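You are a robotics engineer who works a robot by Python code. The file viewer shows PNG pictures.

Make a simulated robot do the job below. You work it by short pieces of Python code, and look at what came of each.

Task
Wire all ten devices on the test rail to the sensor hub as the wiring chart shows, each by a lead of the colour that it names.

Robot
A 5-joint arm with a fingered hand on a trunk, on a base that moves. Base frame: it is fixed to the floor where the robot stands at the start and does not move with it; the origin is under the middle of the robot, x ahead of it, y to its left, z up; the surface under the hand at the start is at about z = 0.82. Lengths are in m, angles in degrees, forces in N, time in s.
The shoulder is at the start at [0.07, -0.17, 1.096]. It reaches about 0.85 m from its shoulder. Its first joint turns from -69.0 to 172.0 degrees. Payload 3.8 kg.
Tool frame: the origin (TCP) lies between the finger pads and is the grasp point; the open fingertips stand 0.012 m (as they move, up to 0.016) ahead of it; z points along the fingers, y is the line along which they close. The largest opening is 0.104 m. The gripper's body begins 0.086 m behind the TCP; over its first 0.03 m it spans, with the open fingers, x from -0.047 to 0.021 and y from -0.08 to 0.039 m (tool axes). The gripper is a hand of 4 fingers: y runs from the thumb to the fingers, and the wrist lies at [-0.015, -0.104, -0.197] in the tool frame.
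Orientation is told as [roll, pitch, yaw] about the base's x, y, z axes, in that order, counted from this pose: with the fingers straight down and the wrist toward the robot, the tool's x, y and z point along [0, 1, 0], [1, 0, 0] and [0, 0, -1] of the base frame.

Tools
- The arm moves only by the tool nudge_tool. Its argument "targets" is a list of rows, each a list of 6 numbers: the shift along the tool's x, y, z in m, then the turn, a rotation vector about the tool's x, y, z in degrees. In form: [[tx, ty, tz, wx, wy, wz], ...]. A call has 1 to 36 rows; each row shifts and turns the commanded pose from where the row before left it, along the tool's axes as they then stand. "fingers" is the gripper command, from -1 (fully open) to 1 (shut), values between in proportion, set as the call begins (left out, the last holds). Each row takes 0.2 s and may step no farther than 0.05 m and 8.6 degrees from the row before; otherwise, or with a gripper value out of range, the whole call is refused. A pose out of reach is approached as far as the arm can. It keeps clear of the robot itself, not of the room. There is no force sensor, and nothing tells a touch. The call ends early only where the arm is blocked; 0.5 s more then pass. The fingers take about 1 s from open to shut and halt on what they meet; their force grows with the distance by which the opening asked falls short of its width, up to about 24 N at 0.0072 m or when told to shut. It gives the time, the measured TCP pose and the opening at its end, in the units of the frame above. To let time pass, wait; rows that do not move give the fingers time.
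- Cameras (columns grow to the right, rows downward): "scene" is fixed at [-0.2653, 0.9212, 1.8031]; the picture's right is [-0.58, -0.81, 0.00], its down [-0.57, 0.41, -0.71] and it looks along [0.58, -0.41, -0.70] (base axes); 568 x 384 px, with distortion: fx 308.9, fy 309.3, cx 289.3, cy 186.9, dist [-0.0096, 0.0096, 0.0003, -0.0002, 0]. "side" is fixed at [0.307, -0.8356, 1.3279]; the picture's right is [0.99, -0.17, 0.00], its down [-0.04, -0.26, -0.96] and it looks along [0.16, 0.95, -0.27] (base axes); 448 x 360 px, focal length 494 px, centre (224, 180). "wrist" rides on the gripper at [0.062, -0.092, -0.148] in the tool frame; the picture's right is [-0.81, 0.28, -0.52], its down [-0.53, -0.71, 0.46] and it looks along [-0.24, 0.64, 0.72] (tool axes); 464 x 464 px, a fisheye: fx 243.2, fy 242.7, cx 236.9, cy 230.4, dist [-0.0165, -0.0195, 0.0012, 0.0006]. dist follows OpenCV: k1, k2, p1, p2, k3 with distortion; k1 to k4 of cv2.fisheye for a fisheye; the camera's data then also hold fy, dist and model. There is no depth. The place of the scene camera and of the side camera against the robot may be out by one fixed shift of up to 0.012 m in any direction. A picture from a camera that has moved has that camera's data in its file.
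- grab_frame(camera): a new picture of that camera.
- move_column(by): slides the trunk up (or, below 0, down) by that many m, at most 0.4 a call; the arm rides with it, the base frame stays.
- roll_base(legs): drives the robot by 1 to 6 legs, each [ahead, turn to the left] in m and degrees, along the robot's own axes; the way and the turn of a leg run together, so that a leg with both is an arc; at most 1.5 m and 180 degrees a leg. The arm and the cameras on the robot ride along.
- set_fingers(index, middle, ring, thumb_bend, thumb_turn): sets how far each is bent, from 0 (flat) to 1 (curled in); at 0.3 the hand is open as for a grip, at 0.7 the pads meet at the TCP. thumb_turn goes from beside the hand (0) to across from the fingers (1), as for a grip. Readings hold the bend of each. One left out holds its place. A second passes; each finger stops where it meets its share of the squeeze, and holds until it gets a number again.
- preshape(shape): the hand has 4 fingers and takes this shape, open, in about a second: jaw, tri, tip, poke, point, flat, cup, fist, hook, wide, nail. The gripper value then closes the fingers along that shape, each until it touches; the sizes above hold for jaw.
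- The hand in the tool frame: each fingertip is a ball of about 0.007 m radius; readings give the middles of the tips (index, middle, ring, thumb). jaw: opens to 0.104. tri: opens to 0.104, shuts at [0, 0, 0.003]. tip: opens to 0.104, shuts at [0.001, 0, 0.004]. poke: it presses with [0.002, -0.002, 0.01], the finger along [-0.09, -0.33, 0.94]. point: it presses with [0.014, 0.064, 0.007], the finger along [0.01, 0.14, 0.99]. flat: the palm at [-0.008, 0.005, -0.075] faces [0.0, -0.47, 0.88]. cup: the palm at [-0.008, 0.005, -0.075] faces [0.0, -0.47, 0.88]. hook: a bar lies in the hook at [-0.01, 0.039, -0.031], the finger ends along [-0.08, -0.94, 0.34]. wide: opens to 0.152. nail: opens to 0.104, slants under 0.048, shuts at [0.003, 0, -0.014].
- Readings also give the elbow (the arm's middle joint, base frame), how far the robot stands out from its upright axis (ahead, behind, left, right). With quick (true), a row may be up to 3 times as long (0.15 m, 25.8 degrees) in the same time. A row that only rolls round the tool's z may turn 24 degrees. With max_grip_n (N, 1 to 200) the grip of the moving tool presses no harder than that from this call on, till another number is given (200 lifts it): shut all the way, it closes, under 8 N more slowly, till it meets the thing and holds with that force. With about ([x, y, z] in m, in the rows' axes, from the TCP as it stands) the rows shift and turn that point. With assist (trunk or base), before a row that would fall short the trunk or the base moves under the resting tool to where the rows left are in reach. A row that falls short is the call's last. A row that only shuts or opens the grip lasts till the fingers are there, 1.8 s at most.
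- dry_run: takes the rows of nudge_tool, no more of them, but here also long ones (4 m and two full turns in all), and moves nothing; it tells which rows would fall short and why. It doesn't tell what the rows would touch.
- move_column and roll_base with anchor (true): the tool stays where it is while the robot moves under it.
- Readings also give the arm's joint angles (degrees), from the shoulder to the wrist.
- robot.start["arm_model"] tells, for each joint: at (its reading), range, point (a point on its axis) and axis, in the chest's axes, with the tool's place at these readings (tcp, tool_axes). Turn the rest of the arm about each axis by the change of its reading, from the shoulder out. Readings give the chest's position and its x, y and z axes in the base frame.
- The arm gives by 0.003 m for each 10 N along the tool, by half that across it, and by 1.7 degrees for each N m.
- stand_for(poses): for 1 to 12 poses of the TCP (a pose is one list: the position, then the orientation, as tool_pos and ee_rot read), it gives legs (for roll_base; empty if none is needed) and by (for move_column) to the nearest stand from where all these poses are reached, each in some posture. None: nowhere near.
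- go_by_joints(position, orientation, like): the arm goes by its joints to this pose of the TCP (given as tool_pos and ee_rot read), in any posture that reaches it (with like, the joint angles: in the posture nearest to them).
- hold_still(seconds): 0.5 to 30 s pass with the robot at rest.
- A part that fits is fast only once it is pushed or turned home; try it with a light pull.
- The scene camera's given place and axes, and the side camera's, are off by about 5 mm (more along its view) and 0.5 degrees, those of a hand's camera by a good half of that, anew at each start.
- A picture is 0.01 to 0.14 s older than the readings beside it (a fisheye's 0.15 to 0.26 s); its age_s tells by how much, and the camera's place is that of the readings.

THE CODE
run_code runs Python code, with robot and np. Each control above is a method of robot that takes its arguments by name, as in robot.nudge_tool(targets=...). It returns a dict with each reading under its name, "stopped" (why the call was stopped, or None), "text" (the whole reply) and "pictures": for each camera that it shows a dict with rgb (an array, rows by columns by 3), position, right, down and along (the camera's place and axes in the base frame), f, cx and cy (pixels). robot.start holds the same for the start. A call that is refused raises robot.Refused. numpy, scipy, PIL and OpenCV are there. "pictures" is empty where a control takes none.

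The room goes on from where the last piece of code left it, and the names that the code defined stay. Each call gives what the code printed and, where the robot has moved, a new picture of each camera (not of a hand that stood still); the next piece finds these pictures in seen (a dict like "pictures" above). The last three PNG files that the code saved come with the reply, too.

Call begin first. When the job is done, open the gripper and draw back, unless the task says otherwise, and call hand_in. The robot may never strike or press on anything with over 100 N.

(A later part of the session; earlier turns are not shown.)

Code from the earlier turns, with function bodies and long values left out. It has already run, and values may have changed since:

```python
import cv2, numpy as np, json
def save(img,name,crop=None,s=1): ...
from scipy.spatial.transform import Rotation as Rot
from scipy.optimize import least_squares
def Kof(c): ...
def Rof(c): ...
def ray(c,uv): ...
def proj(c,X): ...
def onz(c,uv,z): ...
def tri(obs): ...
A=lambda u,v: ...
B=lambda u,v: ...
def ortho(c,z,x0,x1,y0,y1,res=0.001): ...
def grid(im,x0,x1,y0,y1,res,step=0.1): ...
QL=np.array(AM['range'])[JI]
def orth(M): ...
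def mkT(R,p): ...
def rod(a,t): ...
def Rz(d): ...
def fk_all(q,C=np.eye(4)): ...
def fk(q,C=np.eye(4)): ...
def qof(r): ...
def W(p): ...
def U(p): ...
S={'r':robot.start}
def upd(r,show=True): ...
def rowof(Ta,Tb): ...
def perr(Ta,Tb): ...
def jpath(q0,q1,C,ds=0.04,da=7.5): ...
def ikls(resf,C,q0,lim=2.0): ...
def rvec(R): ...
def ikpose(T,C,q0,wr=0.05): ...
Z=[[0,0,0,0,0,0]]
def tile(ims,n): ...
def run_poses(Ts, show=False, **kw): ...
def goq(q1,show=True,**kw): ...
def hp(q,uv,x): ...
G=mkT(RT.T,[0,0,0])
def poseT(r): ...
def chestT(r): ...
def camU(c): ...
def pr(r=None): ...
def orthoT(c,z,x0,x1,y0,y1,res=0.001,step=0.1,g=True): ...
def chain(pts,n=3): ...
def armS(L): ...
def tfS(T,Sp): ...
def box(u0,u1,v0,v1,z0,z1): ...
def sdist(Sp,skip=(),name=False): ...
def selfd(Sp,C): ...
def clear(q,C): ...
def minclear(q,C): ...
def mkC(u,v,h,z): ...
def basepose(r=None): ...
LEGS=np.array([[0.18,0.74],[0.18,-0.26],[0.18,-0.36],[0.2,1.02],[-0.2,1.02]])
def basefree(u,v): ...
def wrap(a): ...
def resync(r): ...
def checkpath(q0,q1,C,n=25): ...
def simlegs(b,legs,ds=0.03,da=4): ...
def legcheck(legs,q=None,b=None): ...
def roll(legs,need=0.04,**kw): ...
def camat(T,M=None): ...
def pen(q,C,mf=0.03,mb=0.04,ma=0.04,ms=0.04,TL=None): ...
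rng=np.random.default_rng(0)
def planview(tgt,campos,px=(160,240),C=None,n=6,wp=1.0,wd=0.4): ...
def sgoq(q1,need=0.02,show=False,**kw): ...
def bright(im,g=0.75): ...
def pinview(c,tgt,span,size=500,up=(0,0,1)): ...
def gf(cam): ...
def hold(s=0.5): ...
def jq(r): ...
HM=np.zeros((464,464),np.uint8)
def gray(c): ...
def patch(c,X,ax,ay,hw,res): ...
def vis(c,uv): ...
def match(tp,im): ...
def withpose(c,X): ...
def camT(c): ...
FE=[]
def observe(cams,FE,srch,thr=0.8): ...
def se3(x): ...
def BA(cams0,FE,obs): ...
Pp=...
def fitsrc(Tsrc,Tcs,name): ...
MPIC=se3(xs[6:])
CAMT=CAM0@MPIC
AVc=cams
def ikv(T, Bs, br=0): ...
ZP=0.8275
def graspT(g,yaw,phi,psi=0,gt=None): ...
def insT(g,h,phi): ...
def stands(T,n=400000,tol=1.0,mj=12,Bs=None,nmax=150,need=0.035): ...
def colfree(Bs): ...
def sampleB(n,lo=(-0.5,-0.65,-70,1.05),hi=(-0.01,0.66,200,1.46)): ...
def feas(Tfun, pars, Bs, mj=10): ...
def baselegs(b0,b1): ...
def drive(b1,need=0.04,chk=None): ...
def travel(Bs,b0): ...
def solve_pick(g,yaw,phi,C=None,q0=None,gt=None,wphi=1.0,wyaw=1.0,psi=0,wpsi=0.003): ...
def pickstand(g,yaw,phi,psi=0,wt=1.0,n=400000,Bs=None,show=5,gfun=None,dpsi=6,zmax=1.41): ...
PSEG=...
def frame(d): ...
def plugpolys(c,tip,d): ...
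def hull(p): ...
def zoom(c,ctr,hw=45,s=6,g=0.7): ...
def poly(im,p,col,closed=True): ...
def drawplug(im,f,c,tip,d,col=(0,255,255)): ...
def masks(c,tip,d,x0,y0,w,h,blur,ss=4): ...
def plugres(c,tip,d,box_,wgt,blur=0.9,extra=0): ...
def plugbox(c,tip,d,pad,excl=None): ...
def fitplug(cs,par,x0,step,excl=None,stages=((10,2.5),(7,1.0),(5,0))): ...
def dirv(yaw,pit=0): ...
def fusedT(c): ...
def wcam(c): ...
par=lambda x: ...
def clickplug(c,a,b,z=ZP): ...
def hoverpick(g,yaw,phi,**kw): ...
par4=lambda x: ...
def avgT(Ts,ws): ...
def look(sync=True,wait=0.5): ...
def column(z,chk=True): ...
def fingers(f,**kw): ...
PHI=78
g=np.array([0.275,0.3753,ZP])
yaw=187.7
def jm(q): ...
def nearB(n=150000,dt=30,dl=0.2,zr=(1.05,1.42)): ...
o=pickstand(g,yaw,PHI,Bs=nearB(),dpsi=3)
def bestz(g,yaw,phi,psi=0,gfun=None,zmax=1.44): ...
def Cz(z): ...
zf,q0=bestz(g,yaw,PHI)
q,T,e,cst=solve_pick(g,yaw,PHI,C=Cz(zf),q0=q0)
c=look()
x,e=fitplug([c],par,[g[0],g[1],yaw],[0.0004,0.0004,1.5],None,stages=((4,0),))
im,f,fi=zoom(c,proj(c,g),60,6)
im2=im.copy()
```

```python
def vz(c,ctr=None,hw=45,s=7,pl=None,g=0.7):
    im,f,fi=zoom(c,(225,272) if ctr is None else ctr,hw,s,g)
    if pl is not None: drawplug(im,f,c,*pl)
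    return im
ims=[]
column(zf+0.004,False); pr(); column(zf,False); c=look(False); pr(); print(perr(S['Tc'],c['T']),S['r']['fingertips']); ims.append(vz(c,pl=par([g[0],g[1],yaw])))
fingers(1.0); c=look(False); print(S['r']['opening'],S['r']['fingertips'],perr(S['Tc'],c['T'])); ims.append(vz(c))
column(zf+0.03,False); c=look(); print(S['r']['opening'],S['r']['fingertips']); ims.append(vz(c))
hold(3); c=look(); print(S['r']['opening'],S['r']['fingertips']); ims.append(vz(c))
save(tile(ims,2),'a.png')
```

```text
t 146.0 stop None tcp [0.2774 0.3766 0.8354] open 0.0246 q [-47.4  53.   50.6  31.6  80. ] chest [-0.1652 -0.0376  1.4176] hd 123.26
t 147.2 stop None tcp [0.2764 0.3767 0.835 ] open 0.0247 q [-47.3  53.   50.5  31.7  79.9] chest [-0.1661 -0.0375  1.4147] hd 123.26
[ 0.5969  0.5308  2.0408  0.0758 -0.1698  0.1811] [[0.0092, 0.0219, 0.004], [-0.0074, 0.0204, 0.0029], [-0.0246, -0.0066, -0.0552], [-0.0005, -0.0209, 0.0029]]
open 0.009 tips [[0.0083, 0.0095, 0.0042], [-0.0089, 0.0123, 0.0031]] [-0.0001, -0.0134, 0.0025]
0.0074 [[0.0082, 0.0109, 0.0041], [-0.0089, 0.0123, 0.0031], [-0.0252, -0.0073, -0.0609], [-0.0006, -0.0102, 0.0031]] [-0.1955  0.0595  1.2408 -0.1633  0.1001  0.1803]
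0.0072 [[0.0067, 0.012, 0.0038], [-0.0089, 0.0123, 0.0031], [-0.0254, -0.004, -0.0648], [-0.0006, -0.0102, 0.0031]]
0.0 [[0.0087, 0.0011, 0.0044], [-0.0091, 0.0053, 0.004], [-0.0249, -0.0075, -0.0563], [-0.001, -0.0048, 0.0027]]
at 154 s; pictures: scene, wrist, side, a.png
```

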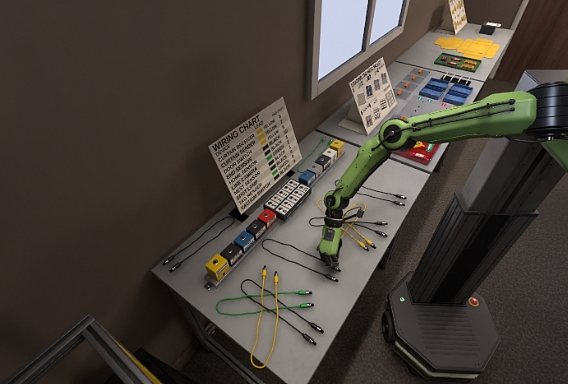

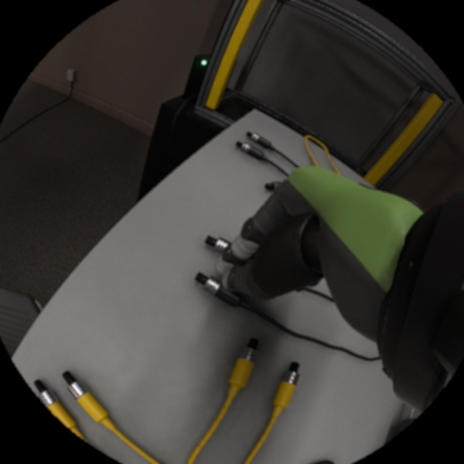

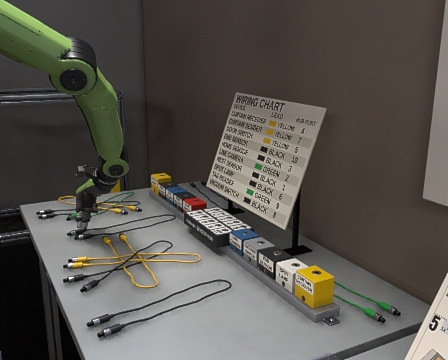

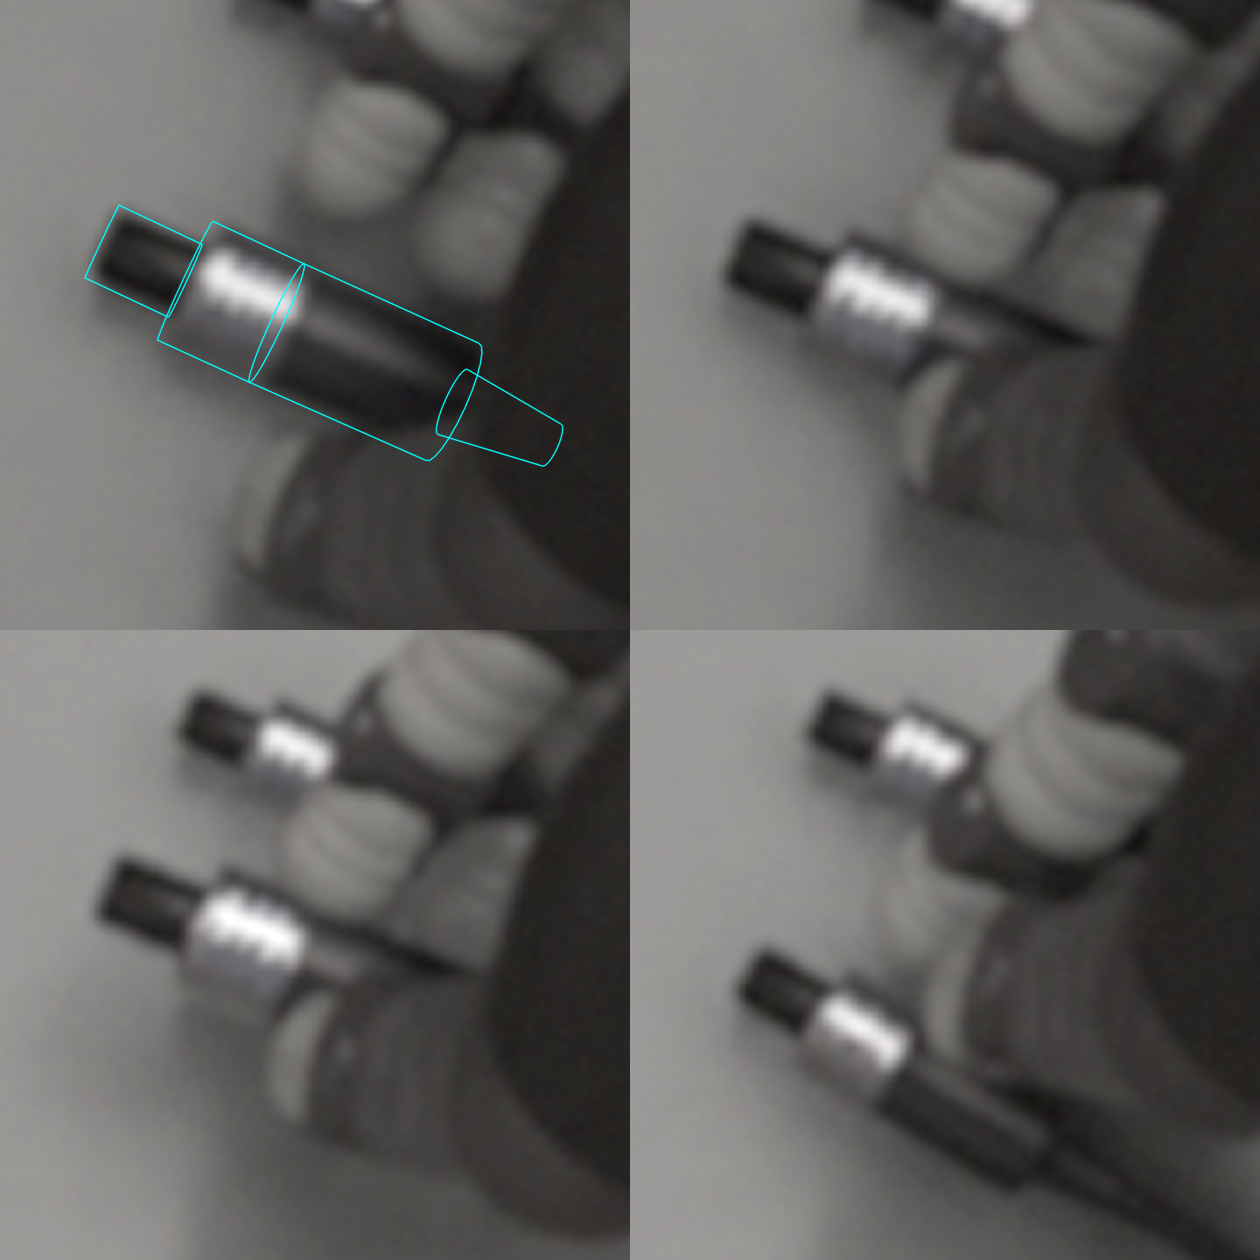

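```python
fingers(0.45); column(zf+0.035,False)
def armto(g,yaw,phi,zf,**kw):
    q,T,e,cst=solve_pick(np.array(g,float),yaw,phi,C=Cz(zf),q0=qof(S['r']),**kw); print('q',q.round(1),'e',e.round(1),'cost %.2f'%cst); goq(q,False); return e
def findplug(g,yaw,back=0.035,show=True):
    c=look(); x,e=fitplug([c],par,[g[0],g[1],yaw],[0.0004,0.0004,1.5],HM); print('plug',x,'rms %.1f'%e)
    if show: save(vz(c,proj(c,[x[0],x[1],ZP]),50,7,par(x)),'p.png')
    return np.array([x[0],x[1],ZP]),x[2]
armto(g-0.035*dirv(yaw),yaw,PHI,zf)
g,yaw=findplug(g,yaw)
armto(g,yaw,PHI,zf); column(zf+0.005,False); c=look()
for k in range(11):
    T=S['Tc'].copy(); T[2,3]-=0.001; r=run_poses([T]); Tm=poseT(r); ft=np.array(r['fingertips'])
    print('cmd z %.4f meas %.4f'%(T[2,3],Tm[2,3]),'tips z',((ft@Tm[:3,:3].T+Tm[:3,3])[[0,1,3],2]),'tool',ft[0],ft[1],ft[3],r['stopped'])
    if Tm[2,3]-T[2,3]>0.003: break
c=look(False); save(vz(c,pl=par([g[0],g[1],yaw])),'a.png')
```

```text
open 0.0265 tips [[0.0077, 0.0223, 0.0036], [-0.0086, 0.0212, 0.0041]] [-0.0001, -0.0223, 0.0022]
q [-32.1  46.8  22.1  54.   70.1] e [-10.8   0.4  -0.3] cost 0.01
plug [  0.2823   0.3741 178.8408] rms 7.7
q [-50.2  54.7  55.2  23.   90.2] e [ 4.7 -0.   0. ] cost 0.00
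cmd z 0.8374 meas 0.8383 tips z [0.8346 0.8308 0.8379] tool [0.0077 0.0223 0.0036] [-0.0086  0.0212  0.0041] [-0.0001 -0.0223  0.0022] None
cmd z 0.8364 meas 0.8378 tips z [0.8341 0.8304 0.8374] tool [0.0077 0.0223 0.0036] [-0.0086  0.0212  0.0041] [-0.0001 -0.0223  0.0022] None
cmd z 0.8354 meas 0.8367 tips z [0.833  0.8293 0.8363] tool [0.0077 0.0223 0.0036] [-0.0086  0.0212  0.0041] [-0.0001 -0.0223  0.0022] None
cmd z 0.8344 meas 0.8370 tips z [0.8334 0.8297 0.8365] tool [0.0077 0.0223 0.0036] [-0.0086  0.0212  0.0041] [-0.0001 -0.0223  0.0022] None
cmd z 0.8334 meas 0.8352 tips z [0.8316 0.8279 0.8347] tool [0.0077 0.0223 0.0036] [-0.0086  0.0212  0.0041] [-0.0001 -0.0223  0.0022] None
cmd z 0.8324 meas 0.8352 tips z [0.8316 0.8279 0.8347] tool [0.0077 0.0223 0.0036] [-0.0086  0.0212  0.0041] [-0.0001 -0.0223  0.0022] None
cmd z 0.8314 meas 0.8347 tips z [0.8312 0.8274 0.8341] tool [0.0077 0.0223 0.0036] [-0.0086  0.0212  0.0041] [-0.0001 -0.0223  0.0022] None
at 164 s; pictures: scene, wrist, side, p.png, a.png
```

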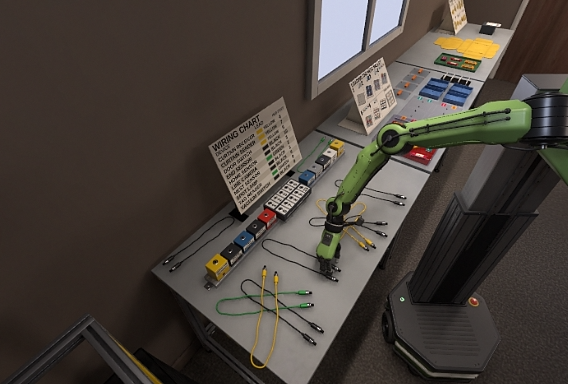

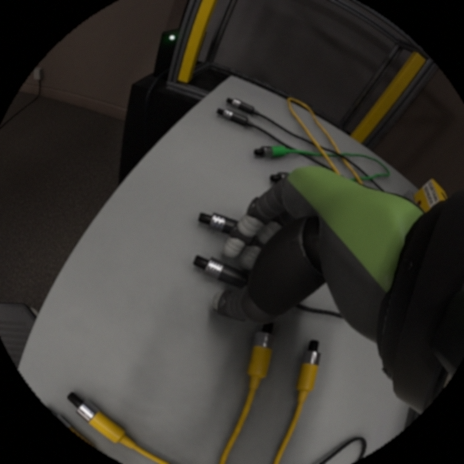

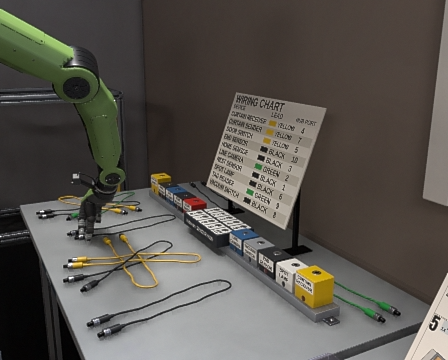

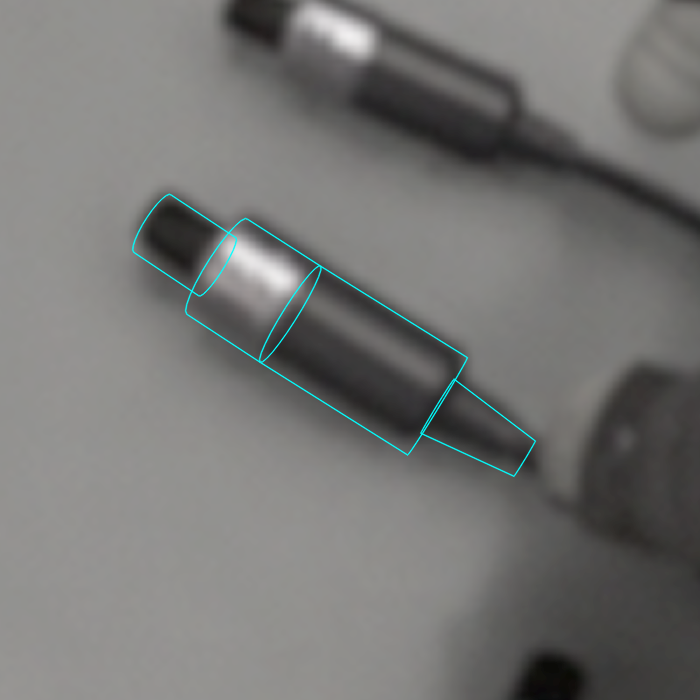

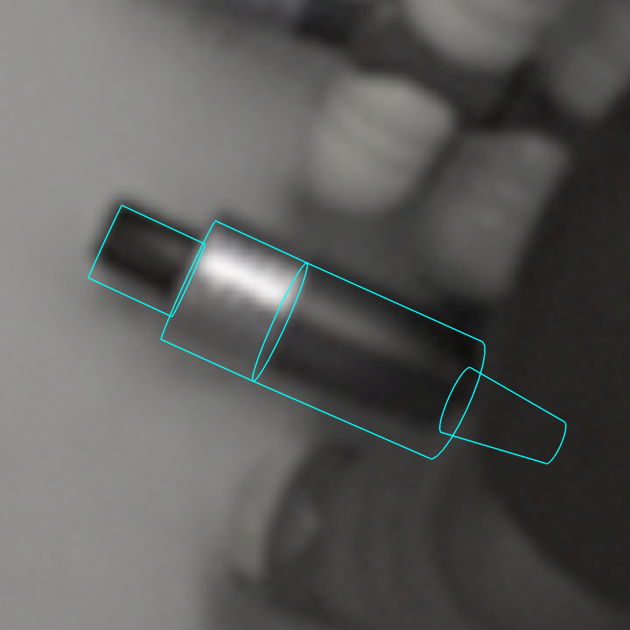

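```python
def dz(d,n=1,**kw):
    Ts=[]
    for k in range(n):
        T=S['Tc'].copy(); T[2,3]+=d*(k+1)/n; Ts.append(T)
    return run_poses(Ts,**kw)
def tipsz():
    r=S['r']; Tm=poseT(r); ft=np.array(r['fingertips']); return (ft@Tm[:3,:3].T+Tm[:3,3])[:,2]
dz(0.004); column(S['C'][2,3]+0.04,False)
upd(robot.preshape(shape='tip'),False); fingers(0.45)
GT=np.array([0.0005,0,0.0035]); SG=0.031; g=g-0.001*dirv(yaw)
zf,q0=bestz(g,yaw,PHI,psi=-2)
armto(g,yaw,PHI,zf); column(zf+0.005,False); c=look()
gz=(S['Tc']@np.r_[GT,1])[2]; dz(ZP-0.0012-gz,3); print('cmd-meas',perr(S['Tc'],poseT(S['r']))[:3],tipsz())
ims=[vz(look(False))]
fingers(1.0,max_grip_n=8); hold(1.0); print(S['r']['opening'],S['r']['fingertips'],tipsz()); ims.append(vz(look(False)))
dz(0.013,2); 
for k in range(4):
    c=look(wait=0.5 if k==0 else 4); print(S['r']['time'],S['r']['opening'],S['r']['fingertips'][0],S['r']['fingertips'][3]); ims.append(vz(c))
save(tile(ims,3),'a.png',None,0.8)
```

```text
open 0.0287 tips [[0.0, 0.0222, 0.0041], [-0.009, -0.0043, -0.047]] [-0.0004, -0.0216, 0.0034]
z 1.438 psi -0.8 [-41.  48.  44.  30.  81.]
q [-41.4  48.2  44.5  29.3  81.3] e [-0.6  0.  -0. ] cost 0.00
cmd-meas [ 0.2386 -1.3765  4.283 ] [0.8302 0.878  0.8823 0.8302]
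  cmd-tool off [-0.1143  0.8068 -4.383  -0.1656  0.4163  0.018 ]
open 0.0101 tips [[0.0007, 0.0099, 0.0047], [-0.0087, -0.0032, -0.0512]] [-0.0005, -0.0149, 0.0026]
0.01 [[0.0007, 0.0099, 0.0047], [-0.0095, -0.0037, -0.0586], [-0.025, -0.0053, -0.065], [-0.0005, -0.0149, 0.0026]] [0.8297 0.8894 0.8925 0.8312]
  cmd-tool off [-0.2718  0.9655 -4.383  -0.1656  0.4163  0.018 ]
  cmd-tool off [-0.7247 -1.6258  4.917   0.1243 -0.0895 -0.0871]
175.8 0.01 [0.0007, 0.0099, 0.0047] [-0.0005, -0.0149, 0.0026]
179.8 0.01 [0.0007, 0.0099, 0.0047] [-0.0005, -0.0149, 0.0026]
183.8 0.01 [0.0007, 0.0099, 0.0047] [-0.0005, -0.0149, 0.0026]
187.8 0.0092 [0.0009, 0.0107, 0.0037] [0.0006, -0.0133, 0.003]
at 188 s; pictures: scene, wrist, side, a.png
```

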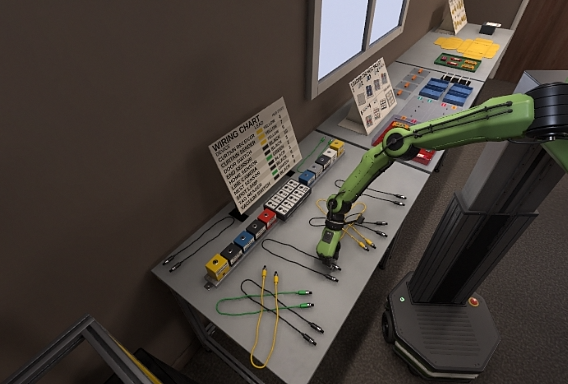

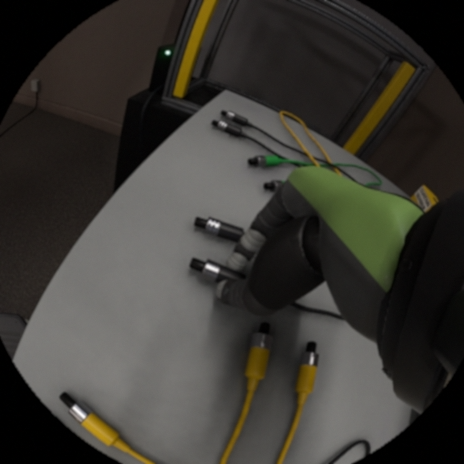

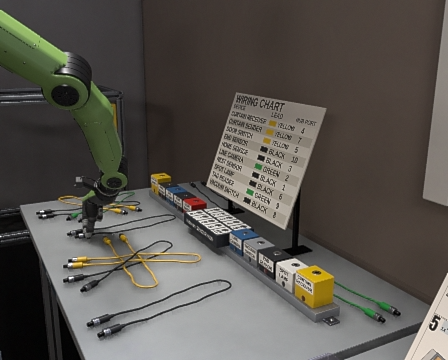

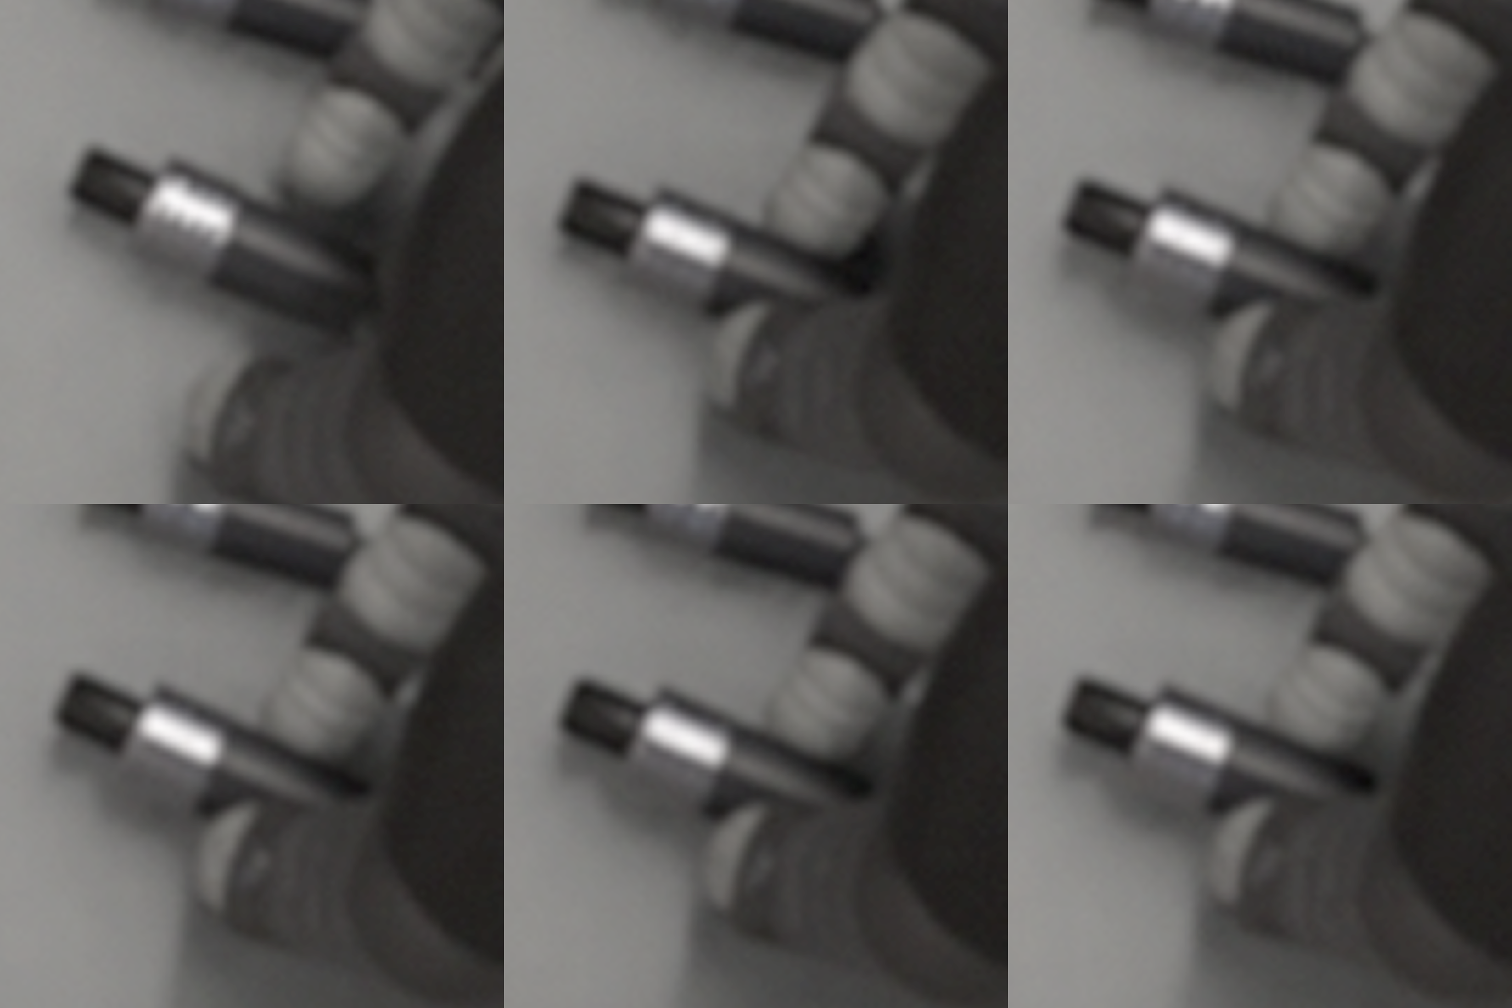

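```python
print(S['r']['text']); print(S['Tc'][:3,3],poseT(S['r'])[:3,3],S['C'][:3,3])
ims=[]
z0=poseT(S['r'])[2,3]
for k in range(3):
    r=dz(0.003); print('rise',poseT(r)[2,3]-z0,chestT(r)[2,3],r['opening'])
for k in range(6):
    c=look(wait=5); print(S['r']['time'],S['r']['opening'],S['r']['fingertips'][0],S['r']['fingertips'][3],poseT(S['r'])[2,3]-z0); ims.append(vz(c))
save(tile(ims,3),'a.png',None,0.8)
```

```text
time: 187.8
tool_pos: [0.1499, 0.4472, 0.8376]
ee_rot: [12.2, -0.4, 107.6]
opening: 0.0092
shape: tip
bend: [0.66, 1.0, 1.0, 0.65, 1.0]
fingertips: [[0.0009, 0.0107, 0.0037], [-0.0085, -0.0015, -0.0577], [-0.025, -0.0036, -0.0657], [0.0006, -0.0133, 0.003]]
joint angles: [-42.0, 48.8, 0.0, 45.2, 0.0, 29.2, 82.1]
elbow: [0.1609, 0.2091, 1.257]
trunk travel left (down, up): [-0.895, 0.045]
robot x, y, heading: [-0.1466, -0.0881, 141.9]
stands out: [0.272, 0.272, 0.309, 0.674]
chest position: [-0.1451, -0.0892, 1.4421]
chest axes: [[-0.7872, 0.6167, 0.0], [-0.6167, -0.7872, 0.0003], [0.0002, 0.0002, 1.0]]
[0.2854 0.3757 0.8374] [0.2851 0.3757 0.8376] [-0.1663 -0.0379  1.4426]
rise 0.0018000000000000238 1.4421 0.0083
rise 0.0044999999999999485 1.4421 0.0085
rise 0.0045999999999999375 1.4421 0.0085
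  cmd-tool off [-1.1486 -1.1145  4.2487  0.3174 -0.1611 -0.1673]
194.5 0.008 [0.0009, 0.0107, 0.0037] [0.0003, -0.0132, 0.0035] 0.0045999999999999375
199.5 0.008 [0.0009, 0.0107, 0.0037] [0.0003, -0.0132, 0.0035] 0.0045999999999999375
204.5 0.0085 [0.0009, 0.0107, 0.0037] [0.0013, -0.0131, 0.0029] 0.0045999999999999375
209.5 0.0084 [0.0009, 0.0107, 0.0037] [0.0013, -0.0131, 0.0029] 0.0045999999999999375
214.5 0.0086 [0.0009, 0.0107, 0.0037] [0.0, -0.0128, 0.0033] 0.0045999999999999375
219.5 0.0085 [0.0009, 0.0107, 0.0037] [0.0015, -0.0146, 0.003] 0.0045999999999999375
at 220 s; pictures: scene, wrist, side, a.png
```

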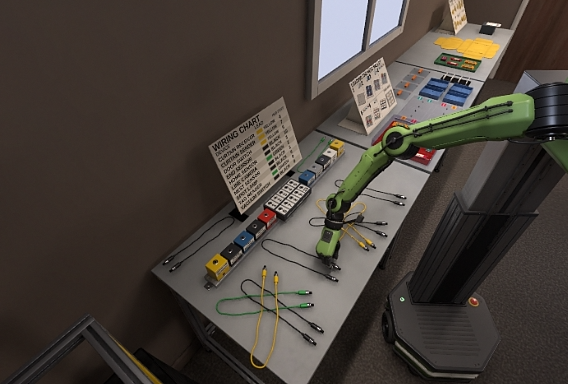

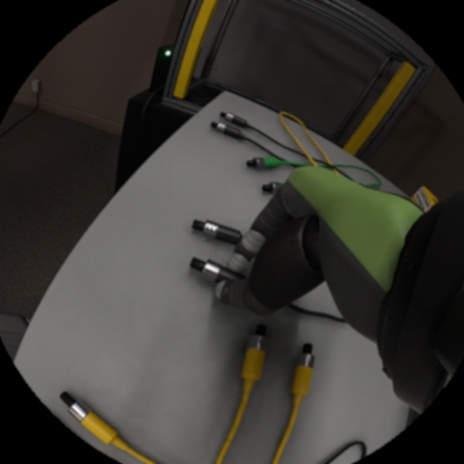

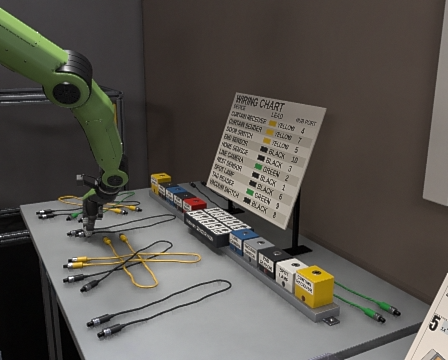

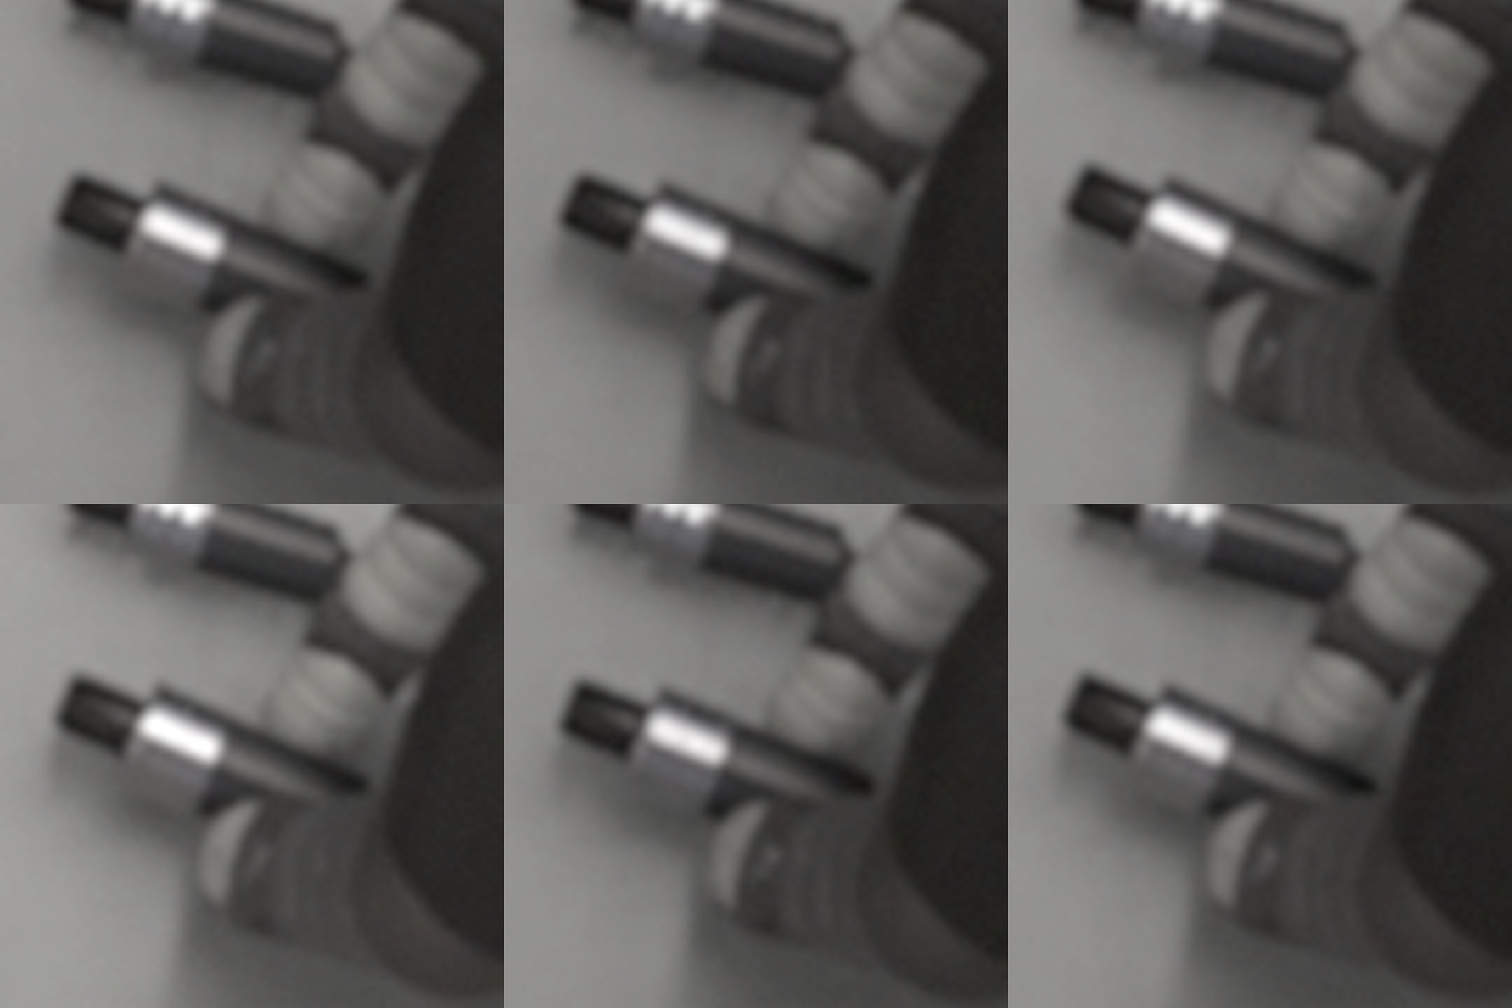

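```python
d=robot.dry_run(targets=Z); print(d)
d=robot.dry_run(targets=[[1,0,0,0,0,0]]); print(d['text'])
d=robot.dry_run(targets=[[0,0,-0.3,0,0,0]]); print(d['text'])
r=S['r']; print(np.array(r['fingertips'])@(np.linalg.inv(G)@poseT(r))[:3,:3].T+r['tool_pos'])
```

```text
{'stopped': None, 'text': 'every row is in reach\nfingertips at the last pose, as now bent (base frame): [[0.145, 0.458, 0.839], [0.171, 0.453, 0.897], [0.188, 0.456, 0.901], [0.153, 0.434, 0.84]]', 'every row is in reach': '', 'fingertips at the last pose, as now bent (base frame)': [[0.145, 0.458, 0.839], [0.171, 0.453, 0.897], [0.188, 0.456, 0.901], [0.153, 0.434, 0.84]], 'pictures': {}}
would fall short: row 1 (row 1: the arm can't take that pose from this posture; short by 0.997 m and 0.0 degrees; no clear posture reaches the last pose from here; with assist the robot looks for a place from which the rows are in reach)
fingertips at the last pose, as now bent (base frame): [[-0.784, 0.157, 1.051], [-0.758, 0.151, 1.11], [-0.741, 0.155, 1.114], [-0.776, 0.133, 1.052]]
would fall short: row 1 (row 1: the arm can't take that pose from this posture; short by 0.298 m and 0.0 degrees; no clear posture reaches the last pose from here; with assist the robot looks for a place from which the rows are in reach)
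fingertips at the last pose, as now bent (base frame): [[0.206, 0.477, 1.132], [0.232, 0.472, 1.19], [0.249, 0.476, 1.195], [0.214, 0.454, 1.133]]
[[0.1461 0.4584 0.8388]
 [0.1711 0.4535 0.8967]
 [0.1887 0.4569 0.901 ]
 [0.1533 0.4342 0.8396]]
at 220 s; pictures: scene, wrist, side
```

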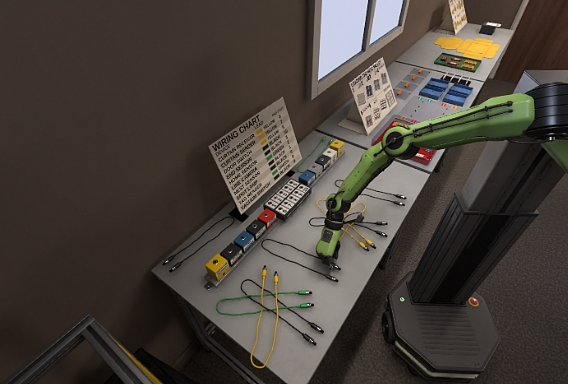

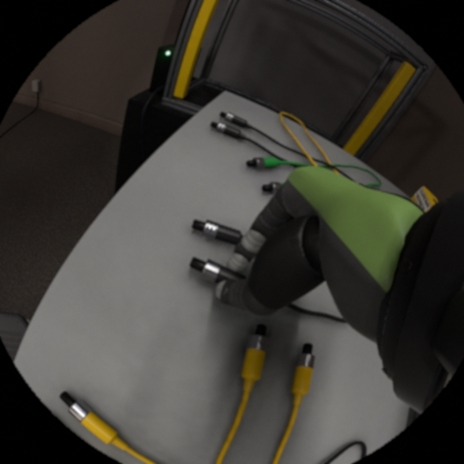

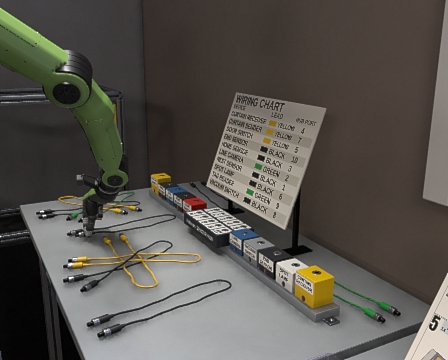

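```python
def projq(T,C,q0):
    return ikls(lambda X,q:np.r_[(X[:3,3]-T[:3,3])*1000,rvec(X[:3,:3]@T[:3,:3].T)*250,(q-q0)*0.3],C,q0,0.0)[0]
def setq(T=None):
    S['q']=projq(poseT(S['r']) if T is None else T,S['C'],qof(S['r'])); S['Tc']=fk(S['q'],S['C'])
def resync(r):
    upd(r,False); S['C']=chestT(r); setq(avgT([poseT(r),jq(r)],[2,1]))
def runq(qs,**kw):
    r=run_poses([fk(q,S['C']) for q in qs],False,**kw)
    if r['stopped']: resync(r)
    else:
        S['q']=np.array(qs[-1],float)
        dzc=chestT(r)[2,3]-S['C'][2,3]
        if abs(dzc)>0.0035: print('trunk moved',dzc); resync(r)
    return r
def qsteps(q0,q1,ds=0.04,da=7.5):
    n=len(jpath(q0,q1,S['C'],ds,da)[1]); return [q0+(q1-q0)*(k+1)/n for k in range(n)]
def goq(q1,show=False,ds=0.04,da=7.5,**kw):
    r=runq(qsteps(S['q'],np.array(q1,float),ds,da),**kw)
    if show: pr(); print('  err',perr(S['Tc'],poseT(r)))
    return r
def look(sync=True,wait=0.5):
    if wait: hold(wait)
    c=gf('wrist'); Tp=camT(c)@MPIC@np.linalg.inv(CAMT); e=perr(c['T'],c['Tc'])
    okc=np.abs(e[:3]).max()<3.5 and np.abs(e[3:]).max()<0.8
    Tf=avgT([c['T'],Tp,c['Tc']],[1,1,1.5 if okc else 0])
    if not okc: print('  cmd-tool off',e)
    if sync: setq(Tf)
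    c=withpose(c,Tf@CAMT); c['Tf']=Tf; return c
setq()
def pnp(c,feats,srch=(0.02,0.006,0.003),thr=0.7,prior=(0.01,0.02),verbose=True,blur=True):
    c=dict(c); T0_=camT(c); gray(c); X=T0_
    for sr in srch:
        cc=withpose(c,X); ob=[]
        for P_,ax,ay,hw,tp in feats:
            n=np.cross(ay,ax); d=cc['position']-P_; D=np.linalg.norm(d)
            if abs(d@n)/D<0.2: continue
            res=hw/22; im,uv=patch(cc,P_,ax,ay,hw+sr,res)
            if not vis(cc,uv[uv.shape[0]//2-22:uv.shape[0]//2+23,uv.shape[0]//2-22:uv.shape[0]//2+23]): continue
            sg=0.5*D/c['f']/res; dd,s=match(cv2.GaussianBlur(tp,(0,0),sg) if blur and sg>1.2 else tp,im)
            if s>thr: ob.append((P_,proj(cc,P_+dd[0]*res*ax+dd[1]*res*ay)))
        if len(ob)<3:
            print('pnp: too few',len(ob)); return None
        Ps=np.array([o_[0] for o_ in ob]); uv=np.array([o_[1] for o_ in ob])
        s=least_squares(lambda x:np.r_[((proj(withpose(c,T0_@se3(x)),Ps)-uv)/0.12).ravel(),x[:3]/prior[0],x[3:]/prior[1]],np.zeros(6),loss='cauchy',f_scale=2,x_scale=0.001)
        X=T0_@se3(s.x); rr=np.linalg.norm(s.fun[:-6].reshape(-1,2),axis=1)*0.12
    if verbose: print('pnp n',len(ob),'inl',(rr<0.4).sum(),'med %.2f'%np.median(rr),'corr',perr(T0_,X).round(2))
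    return withpose(c,X)
def mkfeats(cams,FE):
    out=[]
    for X,ax,ay,hw in FE:
        n=np.cross(ay,ax); res=hw/22; cand=[]
        for c in cams:
            d=c['position']-X; D=np.linalg.norm(d); cs=abs(d@n)/D; p,uv=patch(c,X,ax,ay,hw,res)
            if cs>0.3 and vis(c,uv): cand.append((cs/D,(p-p.mean())/(p.std()+1e-6),p.std()))
        cand.sort(key=lambda t:-t[0])
        if cand and cand[0][2]>6: out.append((X,ax,ay,hw,np.mean([t[1] for t in cand[:3]],0).astype(np.float32)))
    return out
FEAT=mkfeats(AVc,[FE[j] for j in Pp]); print(len(FEAT))
c_=camU(robot.start['pictures']['side']); c_['name']='side'; SIDE=pnp(c_,FEAT,thr=0.6)
c_=camU(robot.start['pictures']['scene']); c_['name']='scene'; SCENE=pnp(c_,FEAT,thr=0.6)
column(S['C'][2,3]+0.04,False); c=look(); save(vz(c),'a.png'); print(S['r']['opening'])
```

```text
37
pnp n 36 inl 36 med 0.07 corr [-3.76 -5.85 -0.12  0.05 -0.16  0.04]
pnp n 37 inl 37 med 0.09 corr [ 1.28 -7.88  7.94  0.23 -0.83 -0.17]
0.0085
at 221 s; pictures: scene, wrist, side, a.png
```

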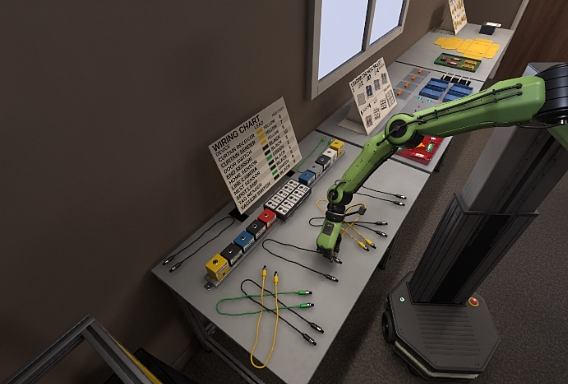

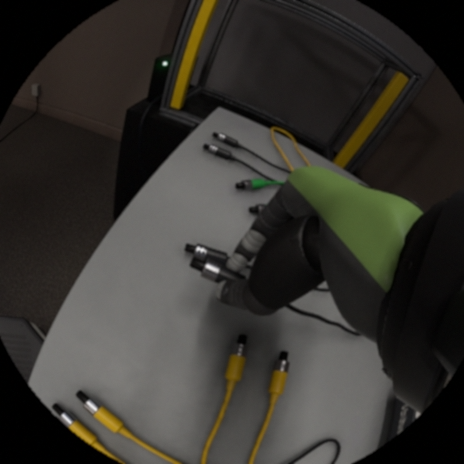

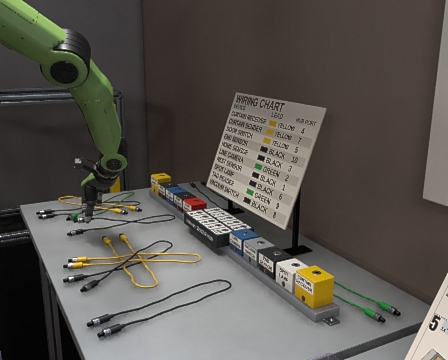

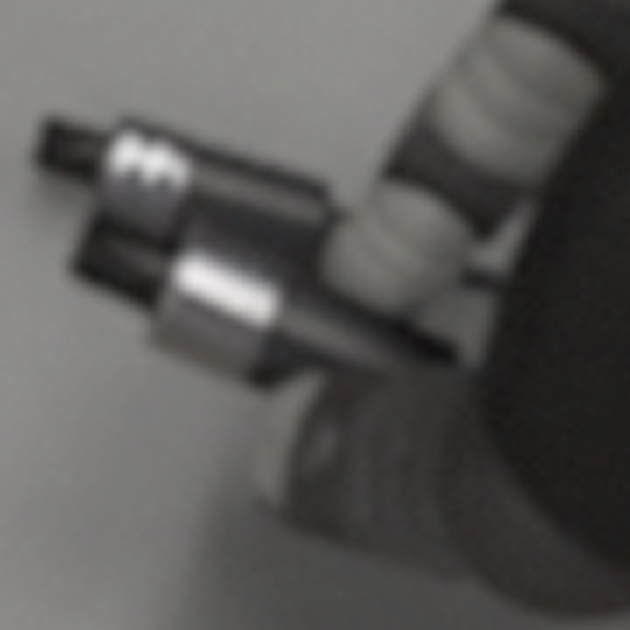

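```python
SOCK={}
for k in range(5):
    SOCK[k+1]=np.array([0.629,0.2915-0.0372*k,0.873]); SOCK[k+6]=np.array([0.5755,0.2915-0.0372*k,0.873])
for n,v,z in (('SENDER',0.633,0.887),('HOME',0.563,0.873),('TAG',0.495,0.873),('NEST',0.427,0.873),('DOOR',0.359,0.873),('CAM',0.069,0.873),('VAC',0.001,0.873),('END',-0.067,0.873),('SPOT',-0.135,0.873),('RECV',-0.205,0.887)):
    SOCK[n]=np.array([0.606,v,z])
def darkc(c,X,srch):
    res=0.0003; hw=0.006; im,uv=patch(c,X,np.array([0,-1.,0]),np.array([-1.,0,0]),hw+srch,res)
    n=uv.shape[0]//2
    if not vis(c,uv[n-25:n+26,n-25:n+26]): return None
    a=np.arange(-20,21)*res; rr=np.hypot(*np.meshgrid(a,a)); tp=(1/(1+np.exp(-(rr-0.004)/0.0008))).astype(np.float32)
    d,s=match(tp,np.log(im.clip(5,255)))
    if d is None or s<0.55: return None
    return proj(c,X+np.array([-d[1],-d[0],0])*res)
for n,X in SOCK.items():
    for sr in (0.009,0.004):
        ob=[]
        for c in AVc:
            d=c['position']-X; D=np.linalg.norm(d)
            if d[2]/D>0.4 and D<0.5:
                uv=darkc(c,X,sr)
                if uv is not None: ob.append((c,uv))
        while len(ob)>=2:
            Xn,er=tri(ob)
            if max(er)<0.7 or len(ob)==2: break
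            ob.pop(int(np.argmax(er)))
        if len(ob)>=2: X=Xn
    SOCK[n]=X; print(n,X,len(ob),np.round(er,2))
save(np.vstack([bright(orthoT(AVc[9],0.873,0.55,0.66,0.25,0.69,0.0003,0.02)),bright(orthoT(AVc[8],0.873,0.55,0.66,-0.26,0.18,0.0003,0.02)),bright(orthoT(AVc[5],0.873,0.55,0.66,-0.12,0.32,0.0003,0.02))]),'a.png')
```

```text
1 [0.6331 0.2948 0.8731] 9 [0.26 0.16 0.25 0.26 0.13 0.23 0.08 0.17 0.39]
6 [0.5787 0.2945 0.8732] 9 [0.14 0.1  0.42 0.11 0.23 0.16 0.09 0.19 0.16]
2 [0.6327 0.2566 0.8731] 10 [0.17 0.13 0.2  0.07 0.05 0.05 0.09 0.04 0.08 0.04]
7 [0.5786 0.2565 0.8732] 10 [0.2  0.12 0.22 0.14 0.12 0.14 0.12 0.31 0.04 0.19]
3 [0.6327 0.2185 0.8731] 10 [0.13 0.05 0.27 0.24 0.12 0.04 0.12 0.26 0.2  0.14]
8 [0.5785 0.2184 0.8733] 9 [0.06 0.21 0.04 0.07 0.04 0.13 0.14 0.11 0.02]
4 [0.6327 0.1804 0.8729] 9 [0.02 0.08 0.13 0.14 0.06 0.32 0.18 0.24 0.13]
9 [0.5784 0.1803 0.8732] 10 [0.22 0.03 0.19 0.13 0.09 0.45 0.2  0.17 0.07 0.05]
5 [0.6328 0.1422 0.8728] 10 [0.15 0.07 0.32 0.14 0.08 0.02 0.23 0.11 0.06 0.33]
10 [0.5787 0.1423 0.8726] 9 [0.19 0.14 0.18 0.03 0.09 0.13 0.19 0.02 0.07]
SENDER [0.606 0.633 0.887] 0 [0.19 0.14 0.18 0.03 0.09 0.13 0.19 0.02 0.07]
HOME [0.606 0.563 0.873] 1 [0.19 0.14 0.18 0.03 0.09 0.13 0.19 0.02 0.07]
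TAG [0.606 0.495 0.873] 0 [0.19 0.14 0.18 0.03 0.09 0.13 0.19 0.02 0.07]
NEST [0.606 0.427 0.873] 0 [0.19 0.14 0.18 0.03 0.09 0.13 0.19 0.02 0.07]
DOOR [0.6114 0.3655 0.8711] 2 [0.06 0.04]
CAM [0.6003 0.0749 0.8845] 8 [0.25 0.15 0.12 0.27 0.12 0.31 0.19 0.03]
VAC [0.6009 0.0064 0.884 ] 5 [0.51 0.1  0.21 0.27 0.46]
END [ 0.5999 -0.0613  0.8849] 4 [0.25 0.22 0.09 0.18]
SPOT [ 0.606 -0.135  0.873] 0 [0.25 0.22 0.09 0.18]
RECV [ 0.606 -0.205  0.887] 0 [0.25 0.22 0.09 0.18]
at 221 s; pictures: a.png
```

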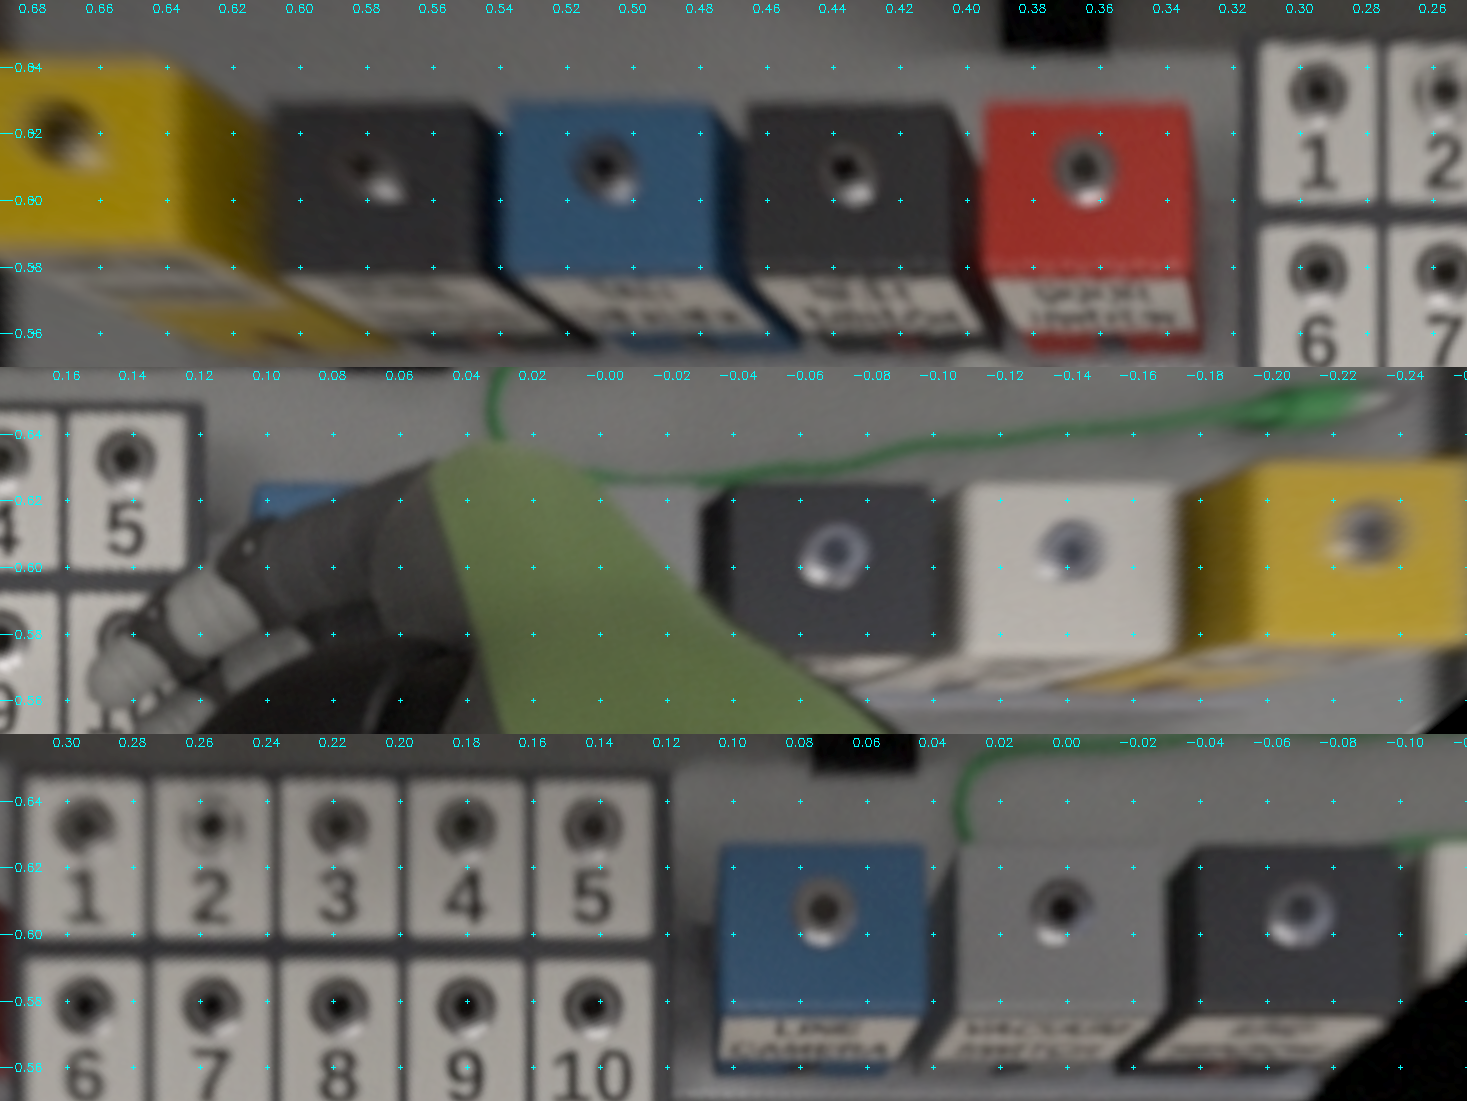

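```python
LN=['DOOR','NEST','TAG','HOME','SENDER']; RN=['CAM','VAC','END','SPOT','RECV']
for k in range(5):
    z=0.8845 if k<4 else 0.8985
    SOCK[LN[k]]=np.array([0.6005,0.362+0.068*k,z]); SOCK[RN[k]]=np.array([0.6005,0.0748-0.068*k,z])
for n in LN+RN:
    X=SOCK[n]
    for sr in (0.005,0.003):
        ob=[]
        for c in AVc+[SIDE]:
            d=c['position']-X; D=np.linalg.norm(d)
            if (d[2]/D>0.33 and D<0.6) or (c is SIDE and n in RN):
                uv=darkc(c,X,sr)
                if uv is not None: ob.append((c,uv))
        er=[]
        while len(ob)>=2:
            Xn,er=tri(ob)
            if max(er)<0.5 or len(ob)==2: break
            ob.pop(int(np.argmax(er)))
        if len(ob)>=2: X=Xn
    print(n,X,X-SOCK[n],len(ob),np.round(er,2))
ims=[]
for i in (0,3,6,10):
    c=AVc[i]; vs=np.arange(0.70,-0.26,-0.0006); zs=np.arange(0.905,0.82,-0.0006); V_,Z_=np.meshgrid(vs,zs)
    uv=proj(c,np.c_[np.full(V_.size,0.5695),V_.ravel(),Z_.ravel()]).reshape(len(zs),len(vs),2).astype(np.float32)
    ims.append(bright(cv2.remap(c['rgb'],uv[...,0],uv[...,1],cv2.INTER_CUBIC)))
save(np.vstack(ims),'a.png')
```

```text
DOOR [0.6    0.3616 0.8859] [-0.0005 -0.0004  0.0014] 8 [0.38 0.09 0.12 0.25 0.17 0.14 0.11 0.2 ]
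NEST [0.6001 0.4299 0.8862] [-0.0004 -0.0001  0.0017] 8 [0.43 0.04 0.29 0.43 0.23 0.27 0.28 0.1 ]
TAG [0.6018 0.4993 0.8855] [0.0013 0.0013 0.001 ] 6 [0.09 0.06 0.18 0.44 0.08 0.26]
HOME [0.6007 0.5659 0.8872] [ 0.0002 -0.0001  0.0027] 4 [0.14 0.34 0.3  0.29]
SENDER [0.6033 0.6389 0.8958] [ 0.0028  0.0049 -0.0027] 4 [0.13 0.16 0.4  0.33]
CAM [0.6001 0.075  0.8848] [-0.0004  0.0002  0.0003] 9 [0.31 0.25 0.03 0.21 0.09 0.38 0.15 0.2  0.17]
VAC [0.6005 0.0065 0.8844] [-0.     -0.0003 -0.0001] 5 [0.08 0.15 0.16 0.36 0.06]
END [ 0.6    -0.0614  0.8847] [-0.0005 -0.0002  0.0002] 5 [0.23 0.27 0.1  0.17 0.08]
SPOT [ 0.6003 -0.1296  0.8842] [-0.0002 -0.0004 -0.0003] 4 [0.25 0.26 0.32 0.09]
RECV [ 0.5994 -0.1968  0.897 ] [-0.0011  0.0004 -0.0015] 2 [0.42 0.32]
at 221 s; pictures: a.png
```

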